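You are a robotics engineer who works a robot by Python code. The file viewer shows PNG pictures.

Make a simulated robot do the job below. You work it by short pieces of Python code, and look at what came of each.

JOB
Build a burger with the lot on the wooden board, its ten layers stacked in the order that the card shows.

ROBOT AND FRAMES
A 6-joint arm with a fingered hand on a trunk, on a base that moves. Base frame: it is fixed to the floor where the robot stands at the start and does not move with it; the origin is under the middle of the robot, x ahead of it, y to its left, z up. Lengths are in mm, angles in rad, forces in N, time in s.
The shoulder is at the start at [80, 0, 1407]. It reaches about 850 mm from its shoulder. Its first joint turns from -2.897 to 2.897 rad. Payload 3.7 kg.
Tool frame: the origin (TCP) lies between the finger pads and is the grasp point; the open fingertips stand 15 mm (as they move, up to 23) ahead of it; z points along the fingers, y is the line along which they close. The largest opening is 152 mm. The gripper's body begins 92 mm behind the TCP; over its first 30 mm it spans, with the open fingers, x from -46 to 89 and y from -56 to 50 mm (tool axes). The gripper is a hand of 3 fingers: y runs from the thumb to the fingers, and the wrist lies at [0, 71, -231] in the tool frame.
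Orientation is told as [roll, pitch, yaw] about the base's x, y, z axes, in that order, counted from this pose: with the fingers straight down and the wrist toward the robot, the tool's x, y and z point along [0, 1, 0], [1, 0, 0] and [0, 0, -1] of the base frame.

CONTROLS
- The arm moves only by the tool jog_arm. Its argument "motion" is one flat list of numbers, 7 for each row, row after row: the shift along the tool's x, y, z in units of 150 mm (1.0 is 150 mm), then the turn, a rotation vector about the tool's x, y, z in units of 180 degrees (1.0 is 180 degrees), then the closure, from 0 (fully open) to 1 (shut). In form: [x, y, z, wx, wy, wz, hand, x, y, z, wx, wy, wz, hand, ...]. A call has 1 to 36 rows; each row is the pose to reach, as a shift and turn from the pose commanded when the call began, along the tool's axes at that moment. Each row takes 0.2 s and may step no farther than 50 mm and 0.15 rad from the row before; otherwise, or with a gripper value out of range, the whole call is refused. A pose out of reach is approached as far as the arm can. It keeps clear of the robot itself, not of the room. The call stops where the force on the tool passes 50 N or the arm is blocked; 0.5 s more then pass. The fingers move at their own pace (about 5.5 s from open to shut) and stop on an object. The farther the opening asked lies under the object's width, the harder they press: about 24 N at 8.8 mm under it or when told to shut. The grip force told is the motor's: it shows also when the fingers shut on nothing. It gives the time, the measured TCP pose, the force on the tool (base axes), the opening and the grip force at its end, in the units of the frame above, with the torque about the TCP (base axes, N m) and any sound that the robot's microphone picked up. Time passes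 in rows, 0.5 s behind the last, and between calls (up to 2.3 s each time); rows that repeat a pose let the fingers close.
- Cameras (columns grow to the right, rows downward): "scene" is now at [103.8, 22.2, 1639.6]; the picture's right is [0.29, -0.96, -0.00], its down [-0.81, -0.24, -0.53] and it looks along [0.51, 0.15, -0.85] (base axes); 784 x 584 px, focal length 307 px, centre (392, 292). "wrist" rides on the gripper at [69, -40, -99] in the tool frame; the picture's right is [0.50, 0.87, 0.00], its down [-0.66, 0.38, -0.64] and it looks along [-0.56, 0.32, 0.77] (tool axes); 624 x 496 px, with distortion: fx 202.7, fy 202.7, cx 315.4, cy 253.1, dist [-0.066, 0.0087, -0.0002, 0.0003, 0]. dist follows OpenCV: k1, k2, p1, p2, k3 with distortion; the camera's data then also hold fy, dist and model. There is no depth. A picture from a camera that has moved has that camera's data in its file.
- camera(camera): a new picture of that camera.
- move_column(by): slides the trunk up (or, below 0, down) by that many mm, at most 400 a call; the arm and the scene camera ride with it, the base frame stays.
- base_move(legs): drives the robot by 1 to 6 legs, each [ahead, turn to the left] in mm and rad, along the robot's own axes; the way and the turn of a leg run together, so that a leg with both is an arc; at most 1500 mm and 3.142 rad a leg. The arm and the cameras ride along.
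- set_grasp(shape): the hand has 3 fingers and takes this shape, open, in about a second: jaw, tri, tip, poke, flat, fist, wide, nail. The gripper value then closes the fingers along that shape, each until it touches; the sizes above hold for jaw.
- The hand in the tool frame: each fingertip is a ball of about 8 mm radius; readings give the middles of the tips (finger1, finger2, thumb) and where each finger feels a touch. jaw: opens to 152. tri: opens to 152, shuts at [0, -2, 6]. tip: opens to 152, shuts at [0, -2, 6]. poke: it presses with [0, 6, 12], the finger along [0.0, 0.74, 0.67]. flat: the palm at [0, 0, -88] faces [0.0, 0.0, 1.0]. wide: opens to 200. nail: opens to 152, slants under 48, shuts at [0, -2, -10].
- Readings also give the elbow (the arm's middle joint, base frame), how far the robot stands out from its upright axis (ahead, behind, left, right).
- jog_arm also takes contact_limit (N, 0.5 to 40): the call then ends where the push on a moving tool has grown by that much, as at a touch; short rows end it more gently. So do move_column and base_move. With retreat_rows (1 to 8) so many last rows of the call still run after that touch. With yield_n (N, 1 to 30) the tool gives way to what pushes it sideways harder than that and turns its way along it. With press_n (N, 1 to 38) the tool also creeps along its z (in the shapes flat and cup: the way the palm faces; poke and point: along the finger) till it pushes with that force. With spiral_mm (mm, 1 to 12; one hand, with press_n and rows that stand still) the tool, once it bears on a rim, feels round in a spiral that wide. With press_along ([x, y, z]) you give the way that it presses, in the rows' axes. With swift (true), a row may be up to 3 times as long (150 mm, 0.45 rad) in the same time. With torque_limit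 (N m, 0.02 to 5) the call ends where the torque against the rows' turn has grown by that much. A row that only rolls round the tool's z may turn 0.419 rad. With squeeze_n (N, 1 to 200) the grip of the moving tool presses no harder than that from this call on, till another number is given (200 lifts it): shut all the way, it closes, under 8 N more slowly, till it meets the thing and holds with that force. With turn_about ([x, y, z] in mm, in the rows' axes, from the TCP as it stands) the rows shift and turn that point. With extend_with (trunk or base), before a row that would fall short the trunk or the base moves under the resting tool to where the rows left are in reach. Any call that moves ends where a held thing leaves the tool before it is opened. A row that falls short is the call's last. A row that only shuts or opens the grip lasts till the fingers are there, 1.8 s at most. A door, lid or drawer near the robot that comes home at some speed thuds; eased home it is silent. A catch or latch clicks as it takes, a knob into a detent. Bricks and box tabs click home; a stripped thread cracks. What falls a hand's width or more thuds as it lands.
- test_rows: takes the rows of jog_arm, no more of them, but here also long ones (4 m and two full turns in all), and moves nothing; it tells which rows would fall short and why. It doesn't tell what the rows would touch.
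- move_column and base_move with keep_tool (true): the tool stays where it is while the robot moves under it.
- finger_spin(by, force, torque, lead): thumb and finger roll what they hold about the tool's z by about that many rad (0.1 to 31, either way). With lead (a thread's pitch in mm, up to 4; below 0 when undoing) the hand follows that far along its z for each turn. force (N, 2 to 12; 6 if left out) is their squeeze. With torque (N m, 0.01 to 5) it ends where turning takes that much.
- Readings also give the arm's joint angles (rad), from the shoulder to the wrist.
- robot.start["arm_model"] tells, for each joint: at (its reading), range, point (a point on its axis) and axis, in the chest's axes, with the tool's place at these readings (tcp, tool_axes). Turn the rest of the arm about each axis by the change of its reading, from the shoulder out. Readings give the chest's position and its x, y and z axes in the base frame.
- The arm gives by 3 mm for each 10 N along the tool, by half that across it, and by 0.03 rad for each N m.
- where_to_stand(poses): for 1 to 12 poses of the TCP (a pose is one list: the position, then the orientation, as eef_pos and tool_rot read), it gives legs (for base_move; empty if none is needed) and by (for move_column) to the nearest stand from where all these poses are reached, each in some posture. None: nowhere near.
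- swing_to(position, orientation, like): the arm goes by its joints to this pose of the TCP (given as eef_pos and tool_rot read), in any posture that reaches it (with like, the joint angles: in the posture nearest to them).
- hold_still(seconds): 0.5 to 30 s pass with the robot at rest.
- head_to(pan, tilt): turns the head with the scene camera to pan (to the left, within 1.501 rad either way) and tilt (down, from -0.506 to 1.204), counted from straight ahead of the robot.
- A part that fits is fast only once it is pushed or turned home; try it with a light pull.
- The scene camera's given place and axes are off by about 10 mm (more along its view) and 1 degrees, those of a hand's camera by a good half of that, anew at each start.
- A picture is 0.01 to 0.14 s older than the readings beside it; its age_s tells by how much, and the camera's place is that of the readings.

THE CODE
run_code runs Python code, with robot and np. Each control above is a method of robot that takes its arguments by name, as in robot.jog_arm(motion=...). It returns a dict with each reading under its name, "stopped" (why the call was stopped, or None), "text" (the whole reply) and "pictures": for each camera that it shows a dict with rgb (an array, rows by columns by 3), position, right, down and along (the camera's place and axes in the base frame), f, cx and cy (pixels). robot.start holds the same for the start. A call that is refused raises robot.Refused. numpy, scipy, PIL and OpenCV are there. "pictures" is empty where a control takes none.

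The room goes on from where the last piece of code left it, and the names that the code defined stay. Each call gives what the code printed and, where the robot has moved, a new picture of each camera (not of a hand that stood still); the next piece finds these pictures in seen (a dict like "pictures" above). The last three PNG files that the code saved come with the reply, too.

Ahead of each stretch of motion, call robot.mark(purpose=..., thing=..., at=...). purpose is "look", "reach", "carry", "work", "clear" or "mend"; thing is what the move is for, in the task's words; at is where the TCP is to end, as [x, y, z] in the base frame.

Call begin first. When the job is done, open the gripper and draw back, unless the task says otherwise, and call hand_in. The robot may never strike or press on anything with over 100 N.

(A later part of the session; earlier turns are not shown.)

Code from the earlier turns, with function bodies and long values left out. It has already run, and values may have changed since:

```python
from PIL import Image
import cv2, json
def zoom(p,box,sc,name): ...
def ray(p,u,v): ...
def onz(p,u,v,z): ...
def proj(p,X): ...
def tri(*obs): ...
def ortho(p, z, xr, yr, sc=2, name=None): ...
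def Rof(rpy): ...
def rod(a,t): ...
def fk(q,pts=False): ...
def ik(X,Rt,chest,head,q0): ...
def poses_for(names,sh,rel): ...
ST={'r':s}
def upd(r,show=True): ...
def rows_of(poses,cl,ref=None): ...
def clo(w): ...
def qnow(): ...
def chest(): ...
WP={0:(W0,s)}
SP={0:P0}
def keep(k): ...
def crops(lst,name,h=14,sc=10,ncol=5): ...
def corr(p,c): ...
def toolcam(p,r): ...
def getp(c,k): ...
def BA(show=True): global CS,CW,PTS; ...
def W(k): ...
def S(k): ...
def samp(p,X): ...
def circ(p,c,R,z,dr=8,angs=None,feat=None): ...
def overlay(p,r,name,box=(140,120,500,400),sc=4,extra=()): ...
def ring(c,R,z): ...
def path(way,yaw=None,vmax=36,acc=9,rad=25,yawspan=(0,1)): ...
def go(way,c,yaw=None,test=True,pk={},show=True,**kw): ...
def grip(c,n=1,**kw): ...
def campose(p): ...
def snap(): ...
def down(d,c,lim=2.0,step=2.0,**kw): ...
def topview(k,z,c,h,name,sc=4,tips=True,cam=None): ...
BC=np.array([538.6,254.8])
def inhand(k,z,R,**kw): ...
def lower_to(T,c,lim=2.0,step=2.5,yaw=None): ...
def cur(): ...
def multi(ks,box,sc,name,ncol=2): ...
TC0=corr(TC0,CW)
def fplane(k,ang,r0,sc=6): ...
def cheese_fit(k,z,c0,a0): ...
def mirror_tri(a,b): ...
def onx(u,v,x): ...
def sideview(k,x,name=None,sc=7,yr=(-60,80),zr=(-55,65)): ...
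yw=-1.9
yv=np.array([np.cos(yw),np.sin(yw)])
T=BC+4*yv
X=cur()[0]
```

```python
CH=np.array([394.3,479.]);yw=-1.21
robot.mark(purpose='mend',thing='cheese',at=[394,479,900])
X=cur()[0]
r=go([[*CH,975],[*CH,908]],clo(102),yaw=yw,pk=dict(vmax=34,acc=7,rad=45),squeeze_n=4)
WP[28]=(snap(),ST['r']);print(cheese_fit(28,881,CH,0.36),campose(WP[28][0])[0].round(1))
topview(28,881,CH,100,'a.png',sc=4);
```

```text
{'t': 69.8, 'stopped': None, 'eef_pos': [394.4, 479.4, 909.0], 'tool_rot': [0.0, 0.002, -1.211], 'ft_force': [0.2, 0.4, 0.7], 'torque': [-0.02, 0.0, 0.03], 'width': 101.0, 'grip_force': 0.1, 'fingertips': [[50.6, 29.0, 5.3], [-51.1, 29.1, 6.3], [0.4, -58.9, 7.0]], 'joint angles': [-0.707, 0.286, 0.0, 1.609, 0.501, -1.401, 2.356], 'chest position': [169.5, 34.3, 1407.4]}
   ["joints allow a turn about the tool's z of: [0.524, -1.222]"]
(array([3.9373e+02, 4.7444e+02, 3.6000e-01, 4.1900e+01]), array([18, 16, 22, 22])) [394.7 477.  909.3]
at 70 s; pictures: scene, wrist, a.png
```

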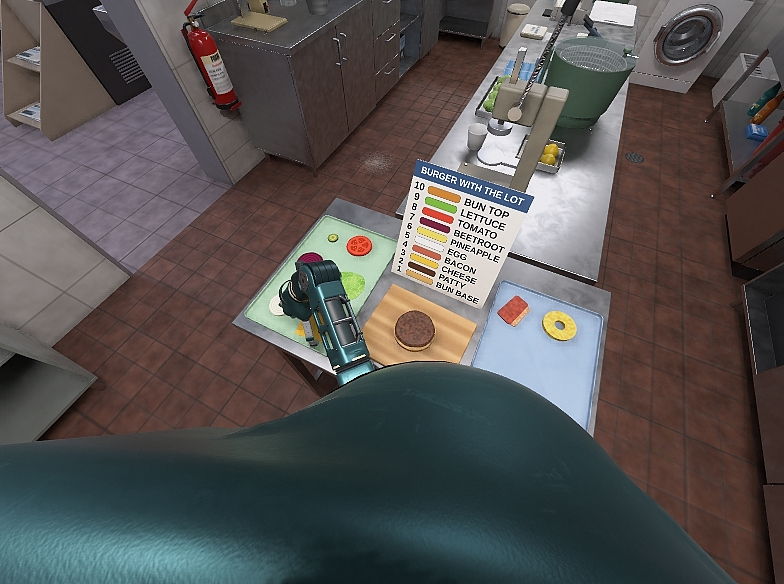

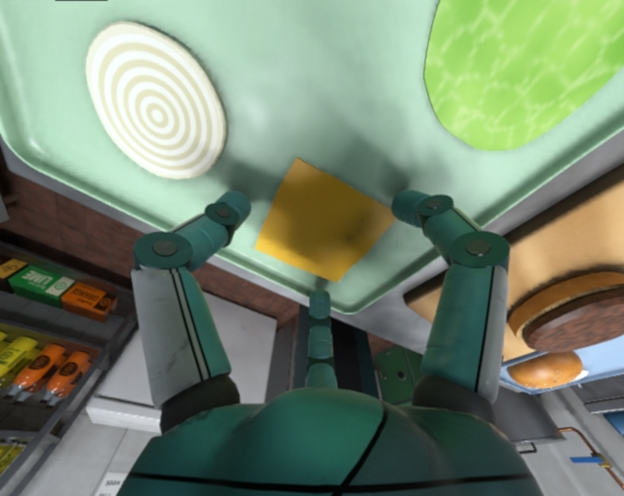

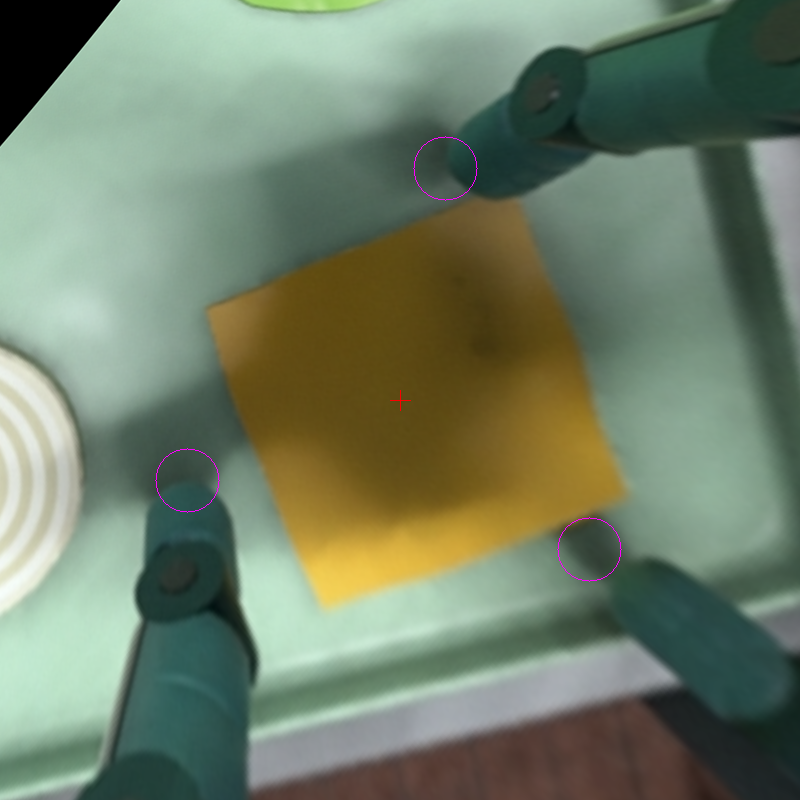

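```python
r=upd(robot.jog_arm(motion=[-1/150,0.3/150,3.5/150,0,0,0,clo(102),-1.8/150,0.6/150,6.5/150,0,0,0,clo(102),-1.8/150,0.6/150,8.3/150,0,0,0,clo(102)]))
m=[0,0,0,0,0,0,clo(102)]*3
for w in range(97,36,-5): m+=[0,0,0,0,0,0,clo(w)]
r=upd(robot.jog_arm(motion=m,press_n=4))
WP[29]=(snap(),ST['r'])
multi([28,29],(210,145,440,340),4,'a.png')
```

```text
{'t': 70.7, 'stopped': None, 'eef_pos': [393.8, 478.9, 900.3], 'tool_rot': [0.0, 0.002, -1.211], 'ft_force': [-0.2, -0.2, 0.7], 'torque': [-0.02, 0.03, -0.01], 'width': 101.0, 'grip_force': 0.2, 'fingertips': [[50.6, 29.0, 5.3], [-51.1, 29.1, 6.3], [0.4, -58.9, 7.0]], 'joint angles': [-0.709, 0.281, 0.0, 1.587, 0.501, -1.377, 2.344], 'chest position': [169.3, 34.4, 1407.4]}
   ["joints allow a turn about the tool's z of: [0.524, -1.222]"]
{'t': 75.6, 'stopped': None, 'eef_pos': [395.1, 478.9, 898.6], 'tool_rot': [0.001, 0.005, -1.211], 'ft_force': [-0.7, 1.6, 3.8], 'torque': [0.12, 0.01, 0.04], 'width': 42.3, 'grip_force': 3.5, 'fingertips': [[20.7, 12.0, 4.0], [-21.1, 12.2, 3.6], [0.1, -27.8, 5.4]], 'joint angles': [-0.709, 0.279, 0.0, 1.578, 0.508, -1.363, 2.337], 'chest position': [169.1, 34.0, 1407.4]}
   ['mean force: [0.16, -0.08, 3.55]', 'touch: [-, -, [0.7, -30.3, 13.9]]', "joints allow a turn about the tool's z of: [0.524, -1.222]"]
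at 76 s; pictures: scene, wrist, a.png
```

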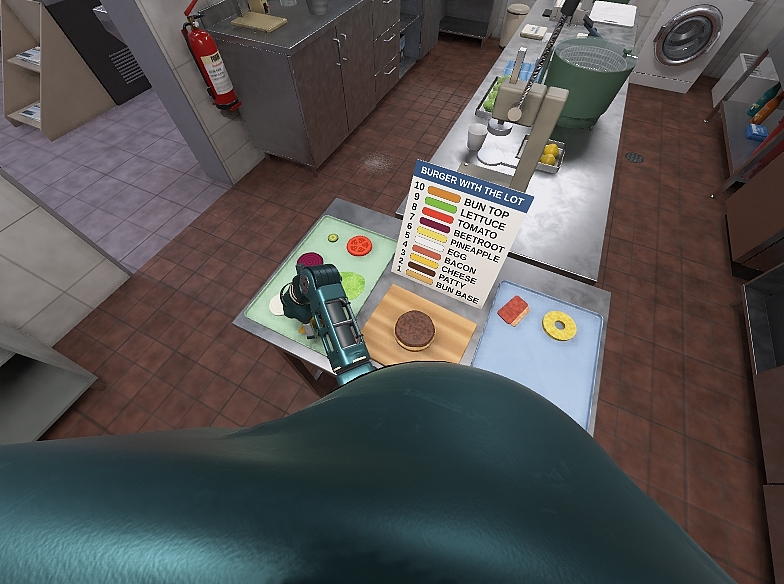

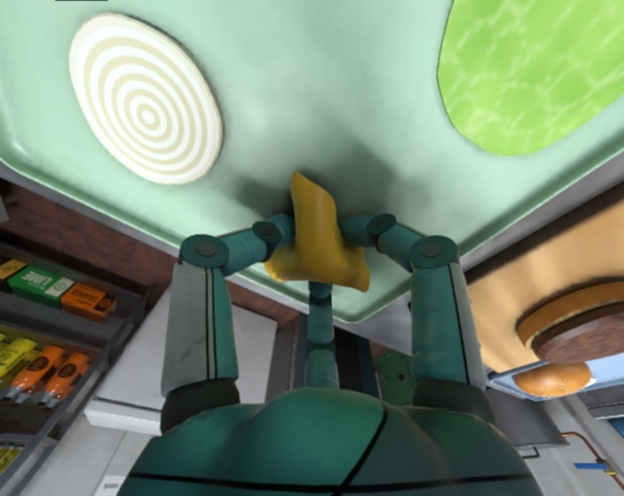

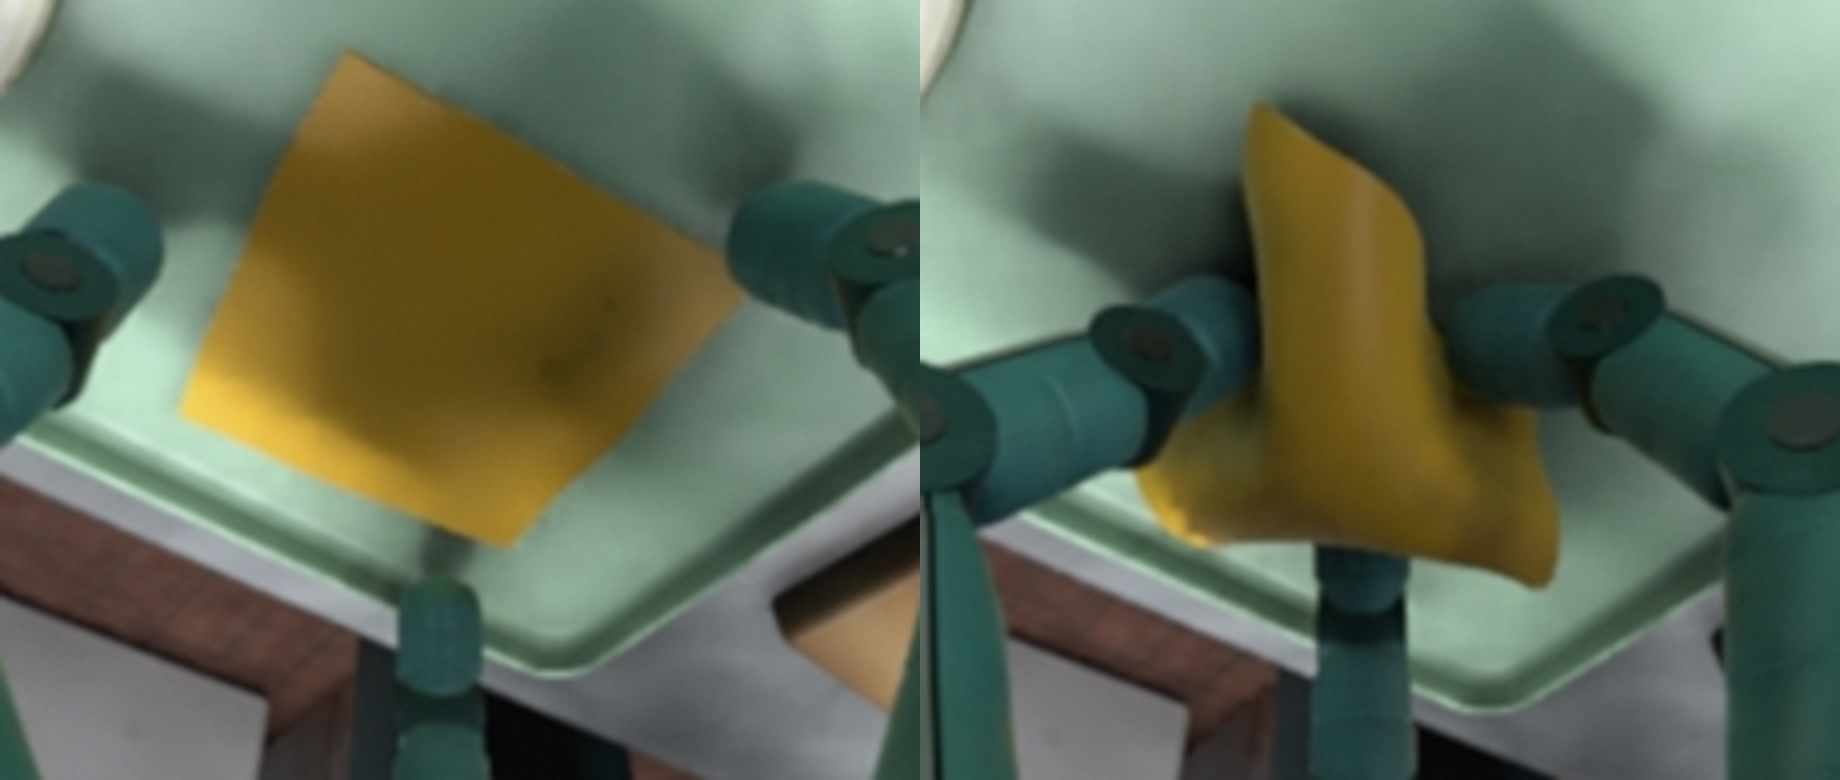

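```python
m=[]
for w in(31,25,19,0): m+=[0,0,0,0,0,0,clo(w)]
r=upd(robot.jog_arm(motion=m,squeeze_n=7))
WP[30]=(snap(),ST['r'])
multi([29,30],(210,145,440,340),4,'a.png')
```

```text
{'t': 77.0, 'stopped': None, 'eef_pos': [393.6, 480.0, 895.6], 'tool_rot': [0.001, 0.0, -1.213], 'ft_force': [-0.7, 0.7, 0.8], 'torque': [-0.02, 0.03, 0.0], 'width': 24.3, 'grip_force': 7.4, 'fingertips': [[11.5, 6.4, 3.1], [-10.9, 5.6, 2.7], [-0.2, -15.7, 4.1]], 'joint angles': [-0.71, 0.279, 0.0, 1.576, 0.503, -1.365, 2.339], 'chest position': [169.3, 34.2, 1407.4]}
   ['mean force: [-0.3, 0.28, 1.77]', 'touch: [-, -, [0.9, -16.1, 13.3]]', "joints allow a turn about the tool's z of: [0.524, -1.222]"]
at 77 s; pictures: scene, wrist, a.png
```

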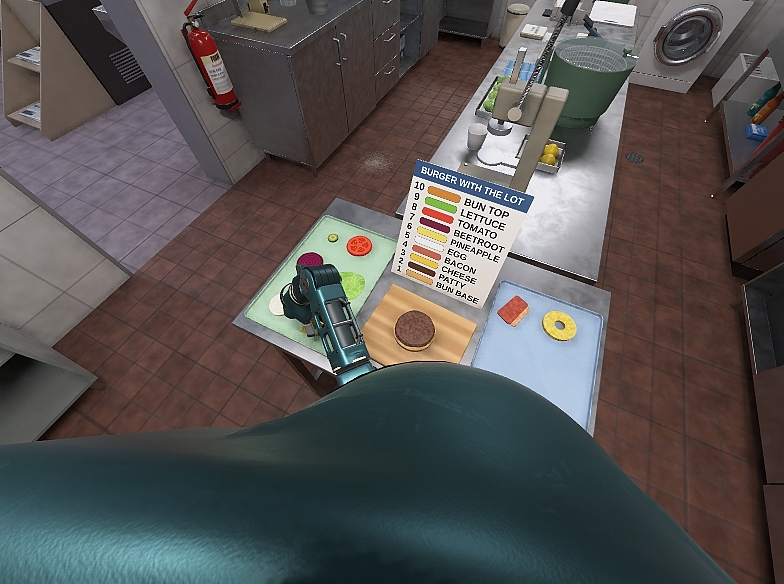

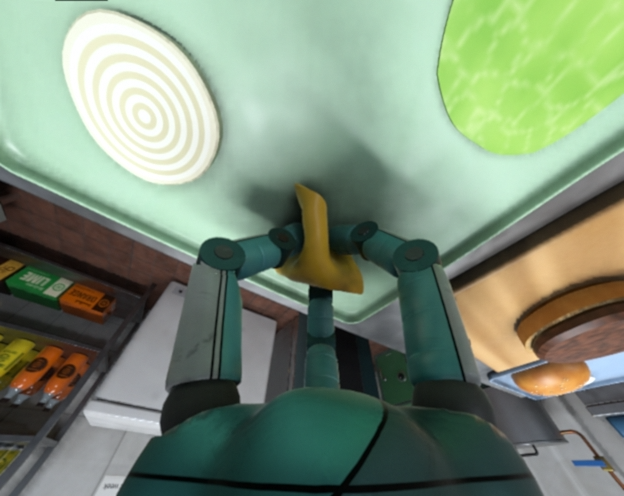

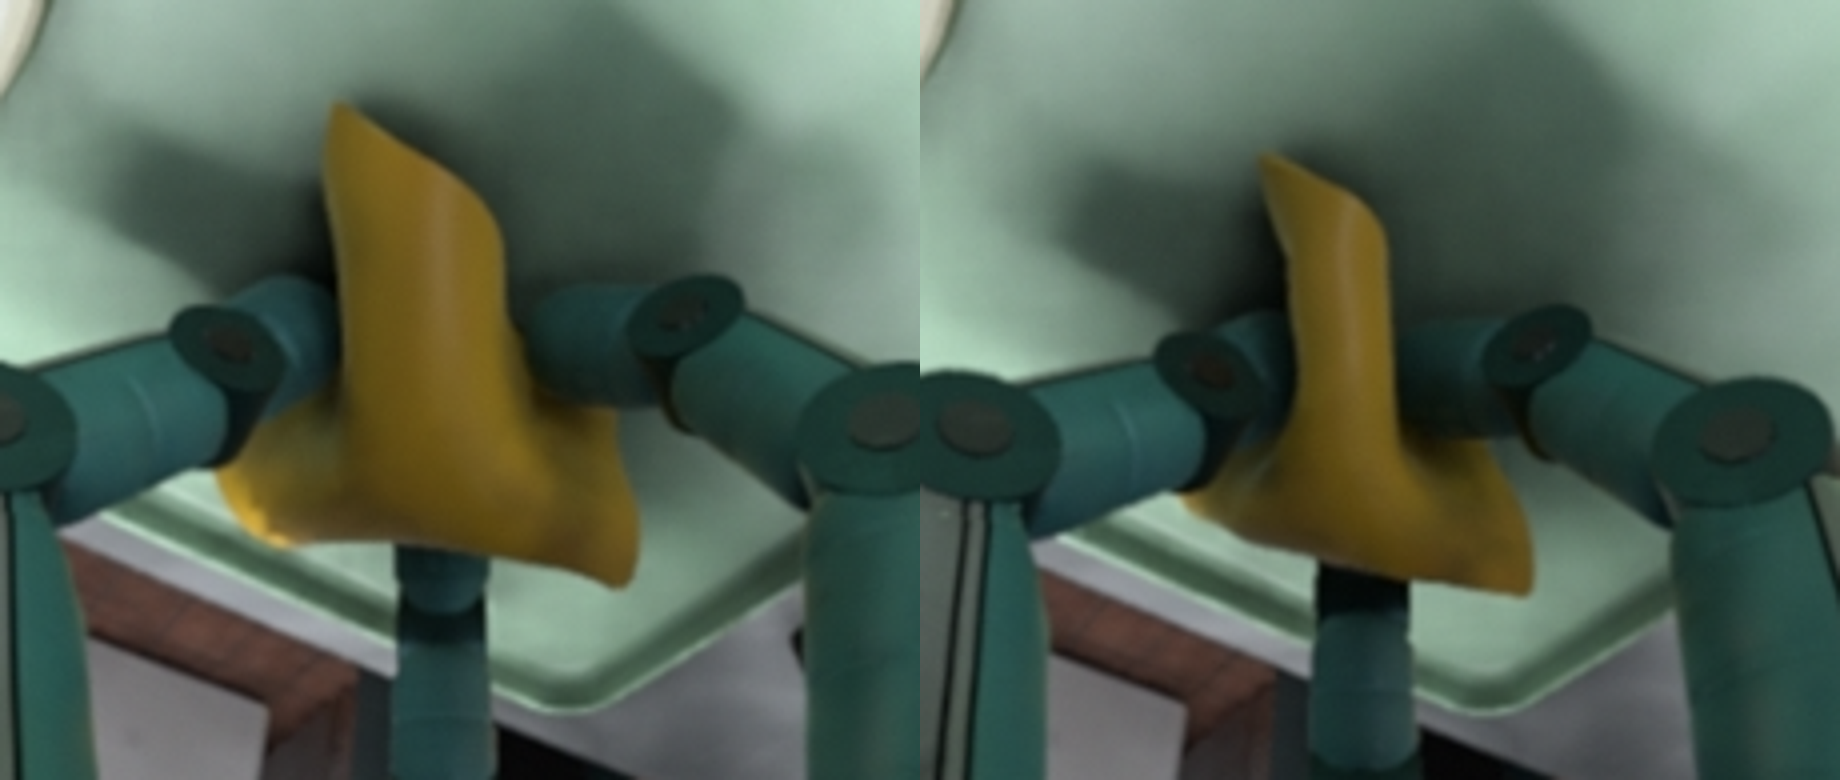

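```python
robot.mark(purpose='carry',thing='cheese',at=[BC[0],BC[1],950])
m=[]
for d in(3,9,18,28,38,46,50): m+=[0,0,-d/150,0,0,0,1.0]
r=upd(robot.jog_arm(motion=m))
WP[31]=(snap(),ST['r'])
multi([30,31],(210,145,440,340),4,'a.png')
```

```text
{'t': 78.9, 'stopped': None, 'eef_pos': [393.9, 479.2, 946.6], 'tool_rot': [0.001, 0.0, -1.213], 'ft_force': [0.2, -0.6, -0.6], 'torque': [0.02, 0.03, 0.02], 'width': 13.7, 'grip_force': 7.4, 'fingertips': [[10.0, 5.6, 4.0], [-9.7, 5.9, 4.0], [0.1, -11.6, 4.7]], 'joint angles': [-0.71, 0.314, 0.0, 1.714, 0.492, -1.518, 2.423], 'chest position': [169.4, 34.3, 1407.4]}
   ["joints allow a turn about the tool's z of: [0.524, -0.873]"]
at 79 s; pictures: scene, wrist, a.png
```

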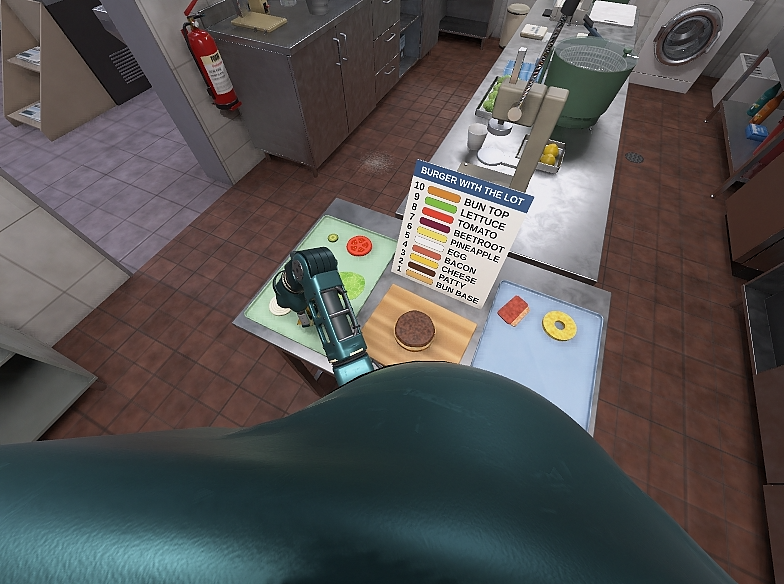

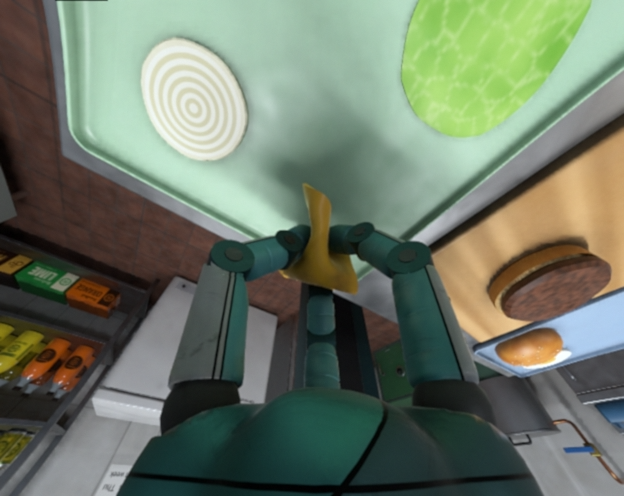

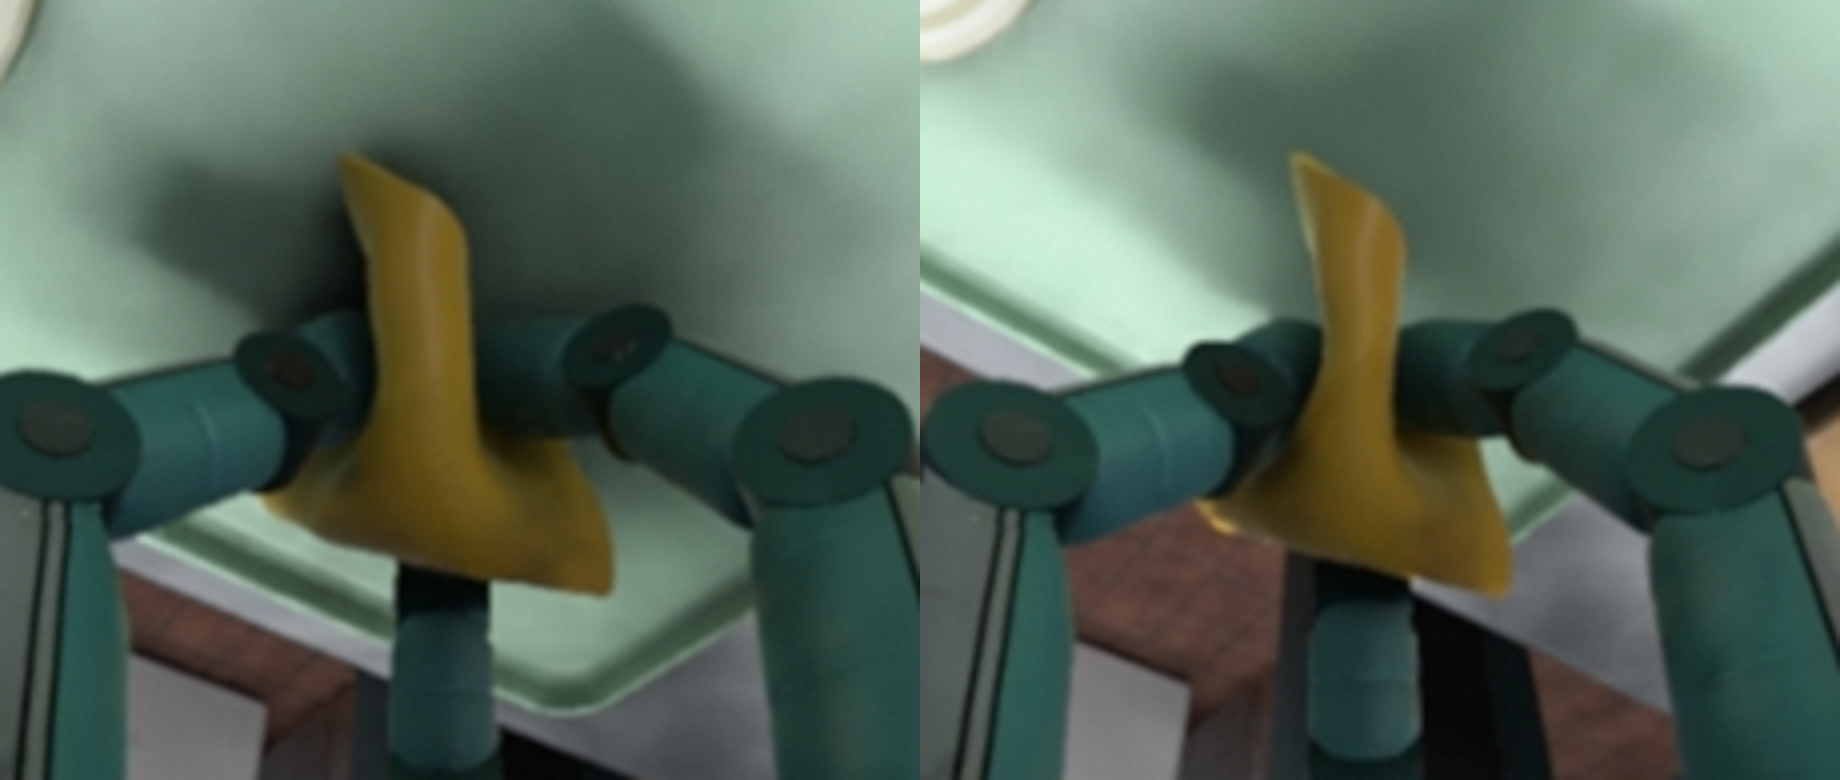

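```python
X=cur()[0]
r=go([[X[0]+(BC[0]-X[0])*.4,X[1]+(BC[1]-X[1])*.4,980],[*BC,980],[*BC,960]],1.0,yaw=-1.95,pk=dict(vmax=28,acc=6))
WP[32]=(snap(),ST['r']);print(cur()[0],campose(WP[32][0])[0],circ(W(32),BC,50,923.3,dr=5))
assert r['width']>8
r=lower_to([*BC,944],1.0,lim=1.8)
WP[33]=(snap(),ST['r'])
multi([32,33],(210,145,440,340),4,'a.png')
```

```text
{'t': 82.1, 'stopped': None, 'eef_pos': [539.0, 253.2, 959.9], 'tool_rot': [0.0, -0.005, -1.948], 'ft_force': [-0.8, -0.3, 0.2], 'torque': [-0.04, 0.02, 0.04], 'width': 11.2, 'grip_force': 7.1, 'fingertips': [[9.0, 5.0, 5.0], [-9.9, 6.0, 4.9], [-0.6, -11.4, 4.6]], 'joint angles': [-0.033, 0.079, 0.0, 2.103, 0.459, -1.634, 2.539], 'chest position': [169.3, 34.2, 1407.4]}
   ["joints allow a turn about the tool's z of: [0.349, -0.698]"]
[538.5663635  251.9142325  960.24012689] [538.2772725  251.05705417 960.46687815] (array([539.8, 253.9,  49.5]), 1.21)
{'t': 84.5, 'stopped': "stopped in row 7: the force on the tool changed by as much as was asked; the commanded pose now lies on the row's line, as far along as the tool got", 'eef_pos': [539.0, 258.1, 943.0], 'tool_rot': [0.002, -0.005, -1.948], 'ft_force': [0.3, 0.0, 1.3], 'torque': [0.04, -0.03, 0.03], 'width': 10.7, 'grip_force': 7.0, 'fingertips': [[9.0, 5.0, 5.0], [-9.9, 6.0, 4.9], [-0.6, -11.4, 4.6]], 'joint angles': [-0.047, 0.061, 0.0, 2.061, 0.45, -1.574, 2.522], 'chest position': [169.3, 34.2, 1407.4]}
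   ["joints allow a turn about the tool's z of: [0.349, -0.873]", "stopped in row 7: the force on the tool changed by as much as was asked; the commanded pose now lies on the row's line, as far along as the tool got"]
  at [538.4 257.3 943.8]
at 84 s; pictures: scene, wrist, a.png
```

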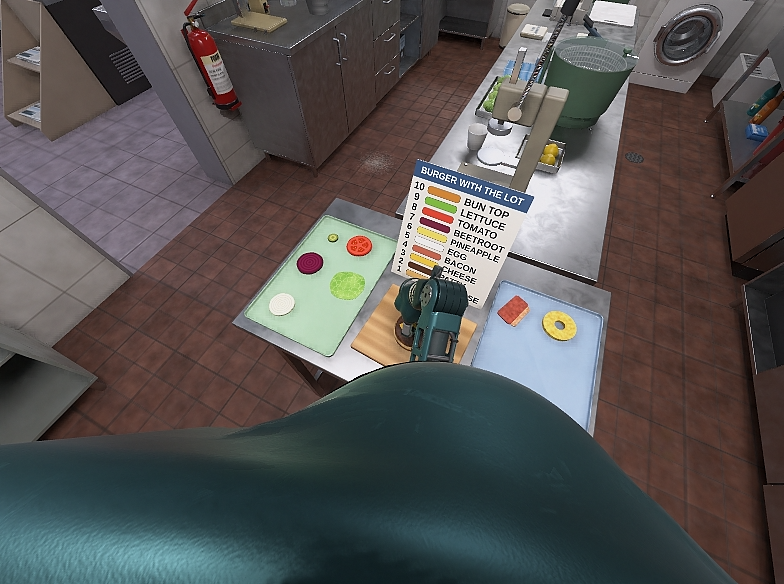

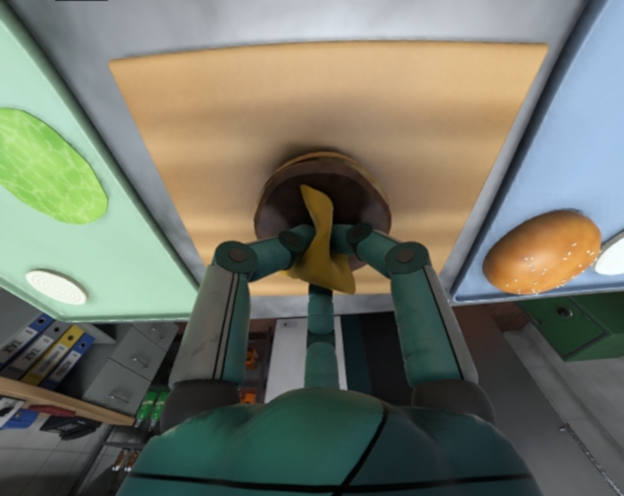

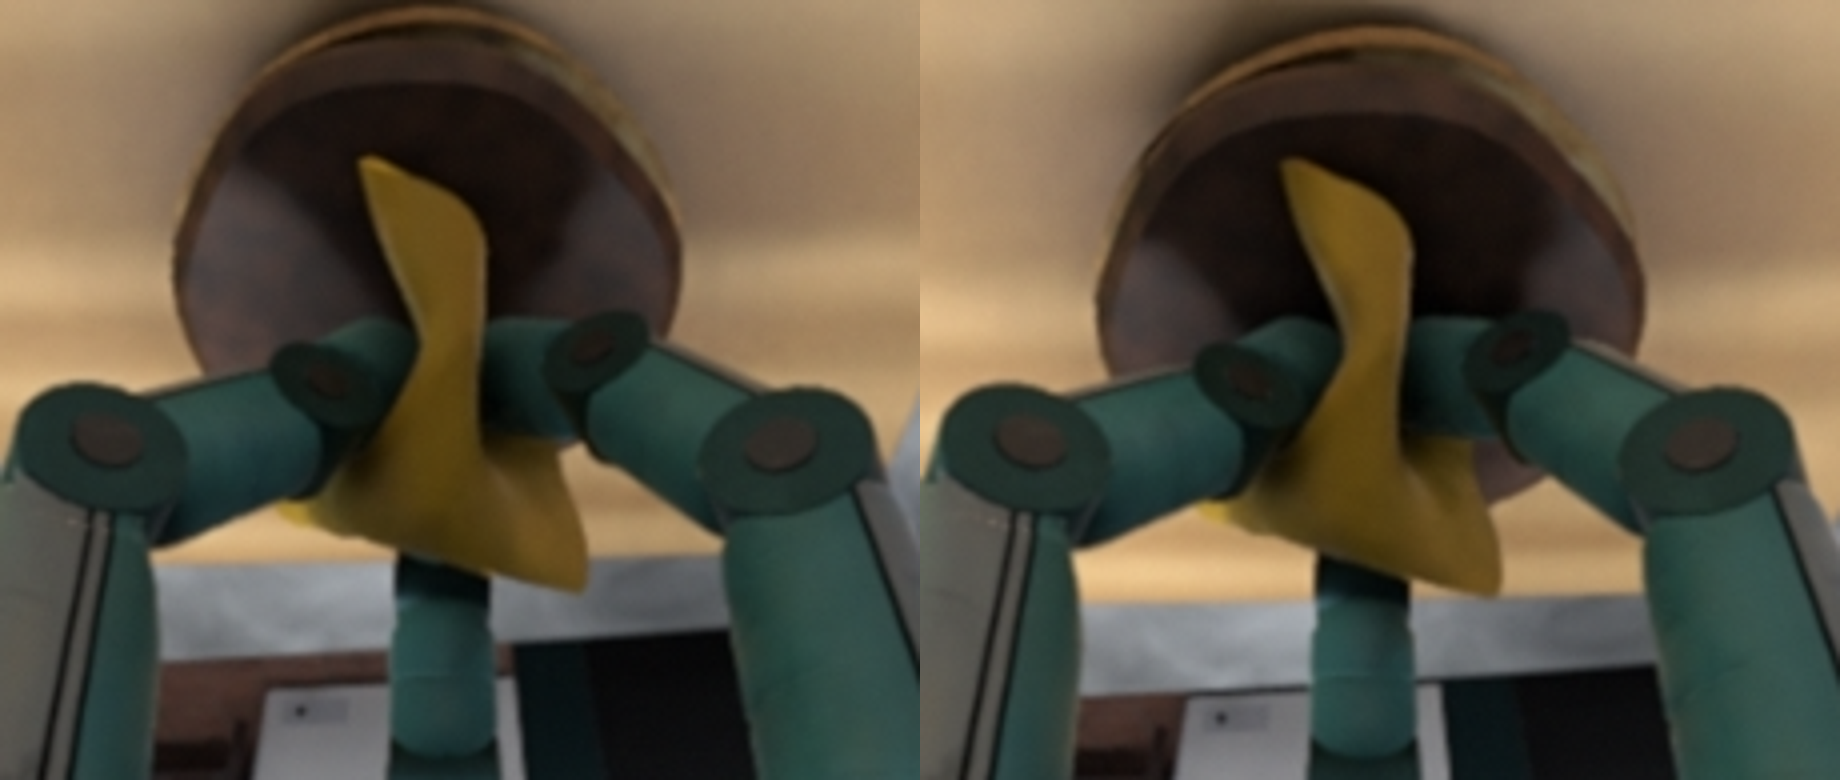

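```python
robot.mark(purpose='clear',thing='cheese',at=[BC[0],BC[1],948])
m=[]
for w,d in((18,2),(30,3.5),(45,4),(60,4),(80,4),(106,4)): m+=[0,0,-d/150,0,0,0,clo(w)]
r=upd(robot.jog_arm(motion=m))
WP[34]=(snap(),ST['r'])
multi([33,34],(210,145,440,340),4,'a.png')
```

```text
{'t': 87.7, 'stopped': None, 'eef_pos': [538.9, 257.7, 947.2], 'tool_rot': [0.002, -0.003, -1.948], 'ft_force': [-0.2, -0.2, 0.3], 'torque': [0.0, 0.0, -0.01], 'width': 102.3, 'grip_force': 0.1, 'fingertips': [[52.6, 29.9, 5.9], [-53.0, 30.0, 6.1], [0.2, -61.2, 5.6]], 'joint angles': [-0.047, 0.065, 0.0, 2.072, 0.45, -1.587, 2.529], 'chest position': [169.4, 34.2, 1407.4]}
   ['mean force: [-0.01, 0.3, -0.18]', "joints allow a turn about the tool's z of: [0.349, -0.698]"]
at 88 s; pictures: scene, wrist, a.png
```

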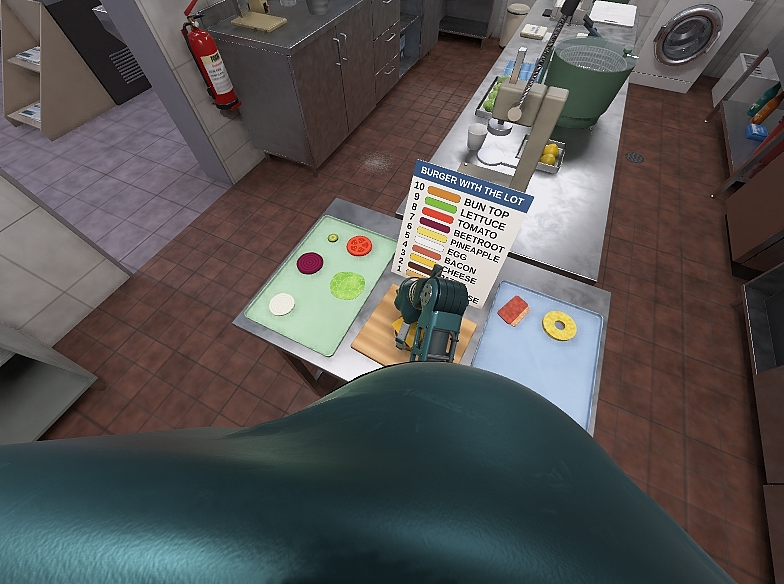

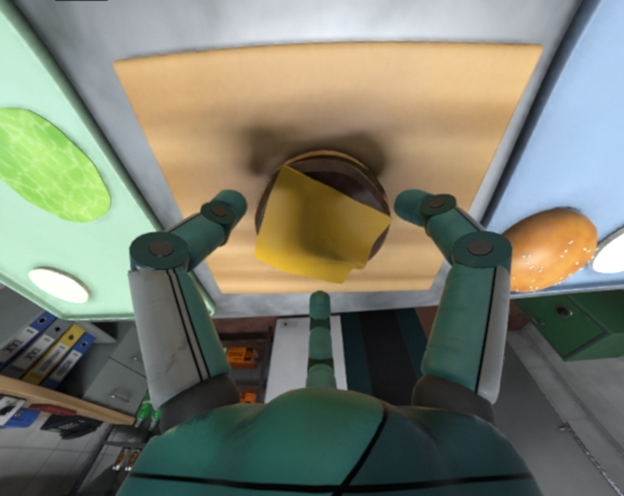

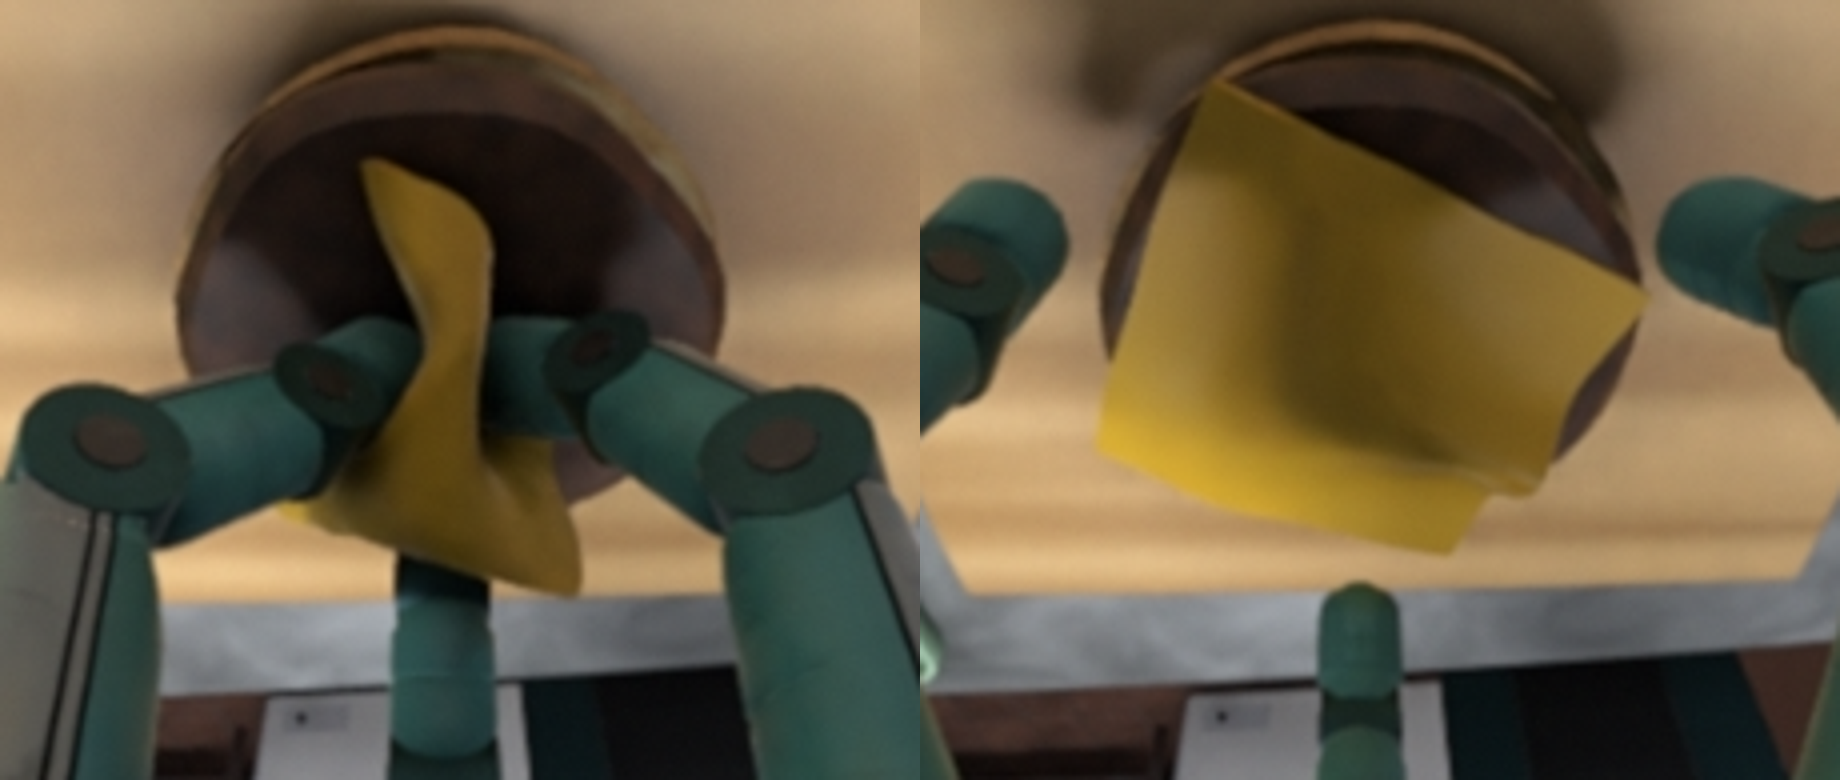

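```python
keep(35);print(campose(WP[35][0])[0],circ(W(35),BC,50,923.3,dr=5,angs=np.arange(-100,110,3)))
im=topview(35,928.5,BC,85,None,sc=4.5 if False else 4);cv2.circle(im,(340,340),200,(255,0,0),1)
im2=topview(2,884,(774,88),85,None,tips=False)
Image.fromarray(np.hstack([im,im2])).save('a.png')
multi([34,35],(230,145,420,310),4,'b.png')
ims=[np.array(Image.fromarray(WP[k][0]['rgb']).crop(b).resize((720,540),Image.BICUBIC)) for k,b in((1,(0,170,80,230)),(9,(175,275,255,335)))]
Image.fromarray(np.hstack(ims)).save('c.png')
```

```text
[537.21796507 256.33222113 948.77736901] (array([542.5, 255. ,  49.5]), 0.63)
at 88 s; pictures: a.png, b.png, c.png
```

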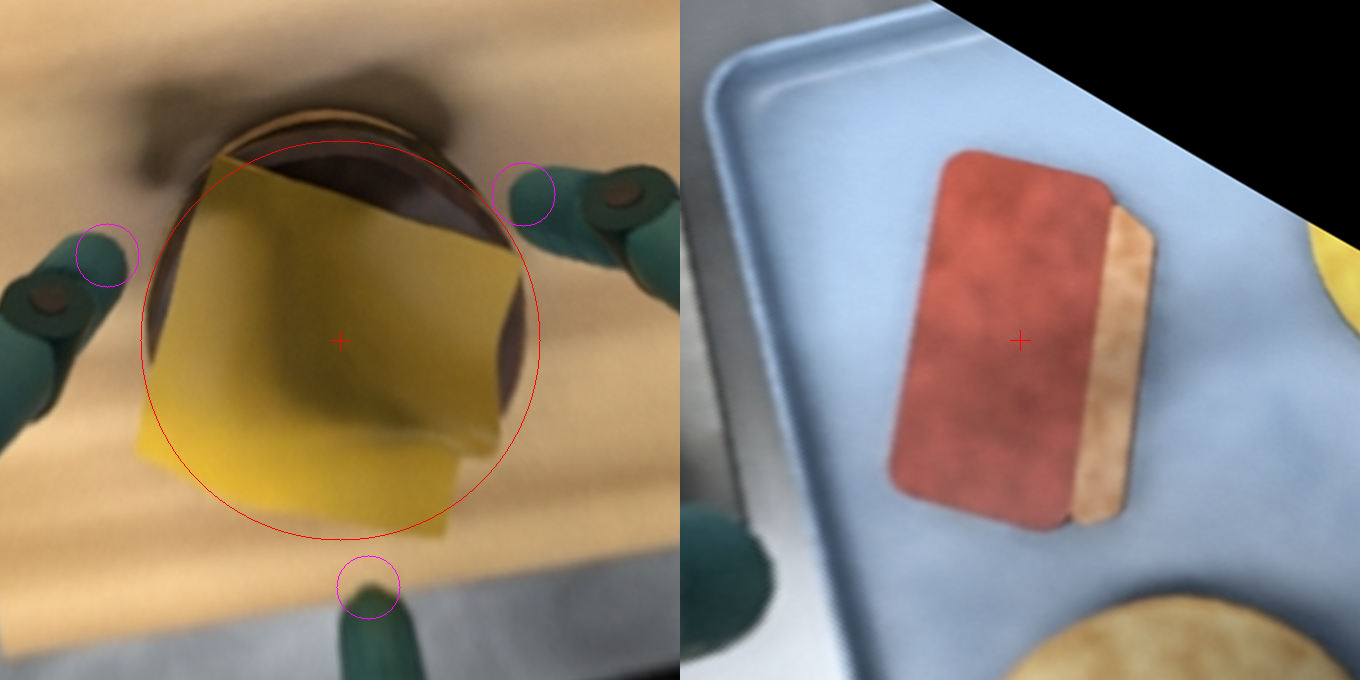

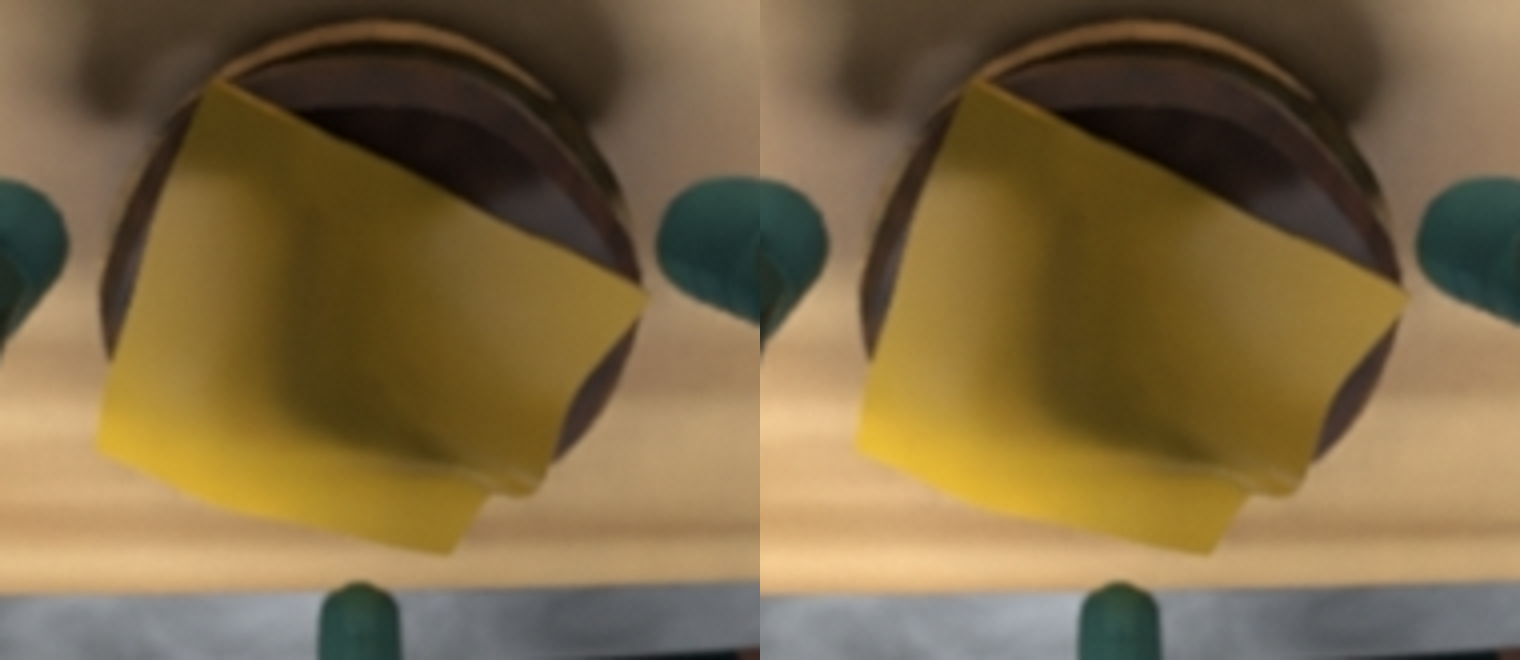

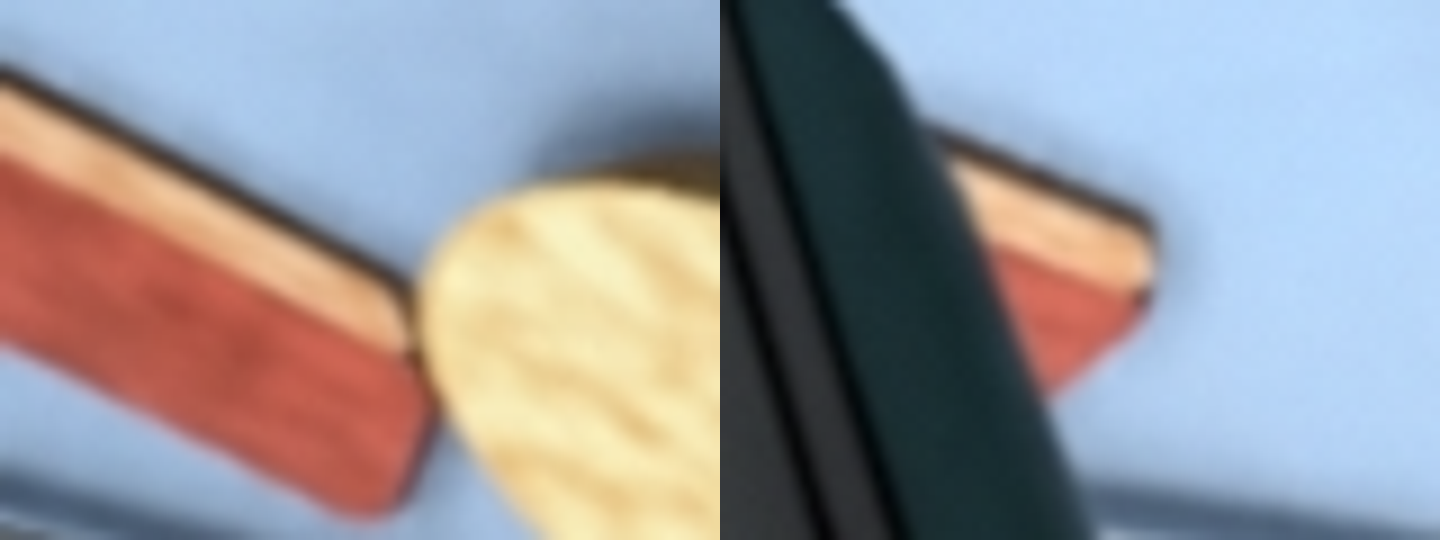

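```python
def centroid(k,z,c,h,test):
    im=ortho(W(k),z,(c[0]-h,c[0]+h),(c[1]-h,c[1]+h),4).astype(float)
    mk=test(im).astype(np.uint8);n,lab=cv2.connectedComponents(mk);mk=lab==lab[4*h,4*h]
    rr,cc=np.nonzero(mk);P=np.c_[c[0]+h-rr/4,c[1]+h-cc/4];w,v=np.linalg.eigh(np.cov(P.T))
    return P.mean(0).round(1),round(len(P)/16),np.degrees(np.arctan(v[1,1]/v[0,1])).round(1)
red=lambda im:im[...,0]>im[...,2]*1.05
print(centroid(2,884,(774,88),65,red))
BA_=centroid(2,884,(774,88),65,red)[0];ax=np.array([np.cos(np.radians(-8.7)),np.sin(np.radians(-8.7))])
T=BA_-21*ax;yw=np.radians(-128.7)
robot.mark(purpose='reach',thing='bacon',at=[T[0],T[1],900])
X=cur()[0]
P=path([[X[0],X[1],985],[655,75,975],[*T,940],[*T,912]],yaw=yw,vmax=34,acc=7,rad=40)
cl=[clo(106) if i<3 else clo(84) for i,p in enumerate(P)]
m=rows_of(P,cl);tt=robot.test_rows(motion=m)['text'];assert tt.startswith('every'),tt
r=upd(robot.jog_arm(motion=m,squeeze_n=4))
WP[36]=(snap(),ST['r']);print(campose(WP[36][0])[0],centroid(36,884,(774,88),65,red))
topview(36,884,(765,88),90,'a.png');
```

```text
(array([772.3,  86.9]), 5022, np.float64(-4.5))
{'t': 91.2, 'stopped': None, 'eef_pos': [752.2, 90.0, 912.7], 'tool_rot': [-0.001, 0.003, -2.25], 'ft_force': [0.7, -0.2, 0.0], 'torque': [-0.01, 0.01, 0.0], 'width': 83.8, 'grip_force': 0.0, 'fingertips': [[44.2, 25.9, 5.9], [-42.8, 24.9, 6.4], [-0.6, -51.2, 6.2]], 'joint angles': [0.463, 0.518, 0.0, 1.243, 0.571, -1.347, 2.175], 'chest position': [169.3, 34.0, 1407.4]}
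   ["joints allow a turn about the tool's z of: [0.698, -1.222]"]
[751.34297128  88.58731133 912.65560026] (array([770.5,  86.7]), 4984, np.float64(-4.9))
at 91 s; pictures: scene, wrist, a.png
```

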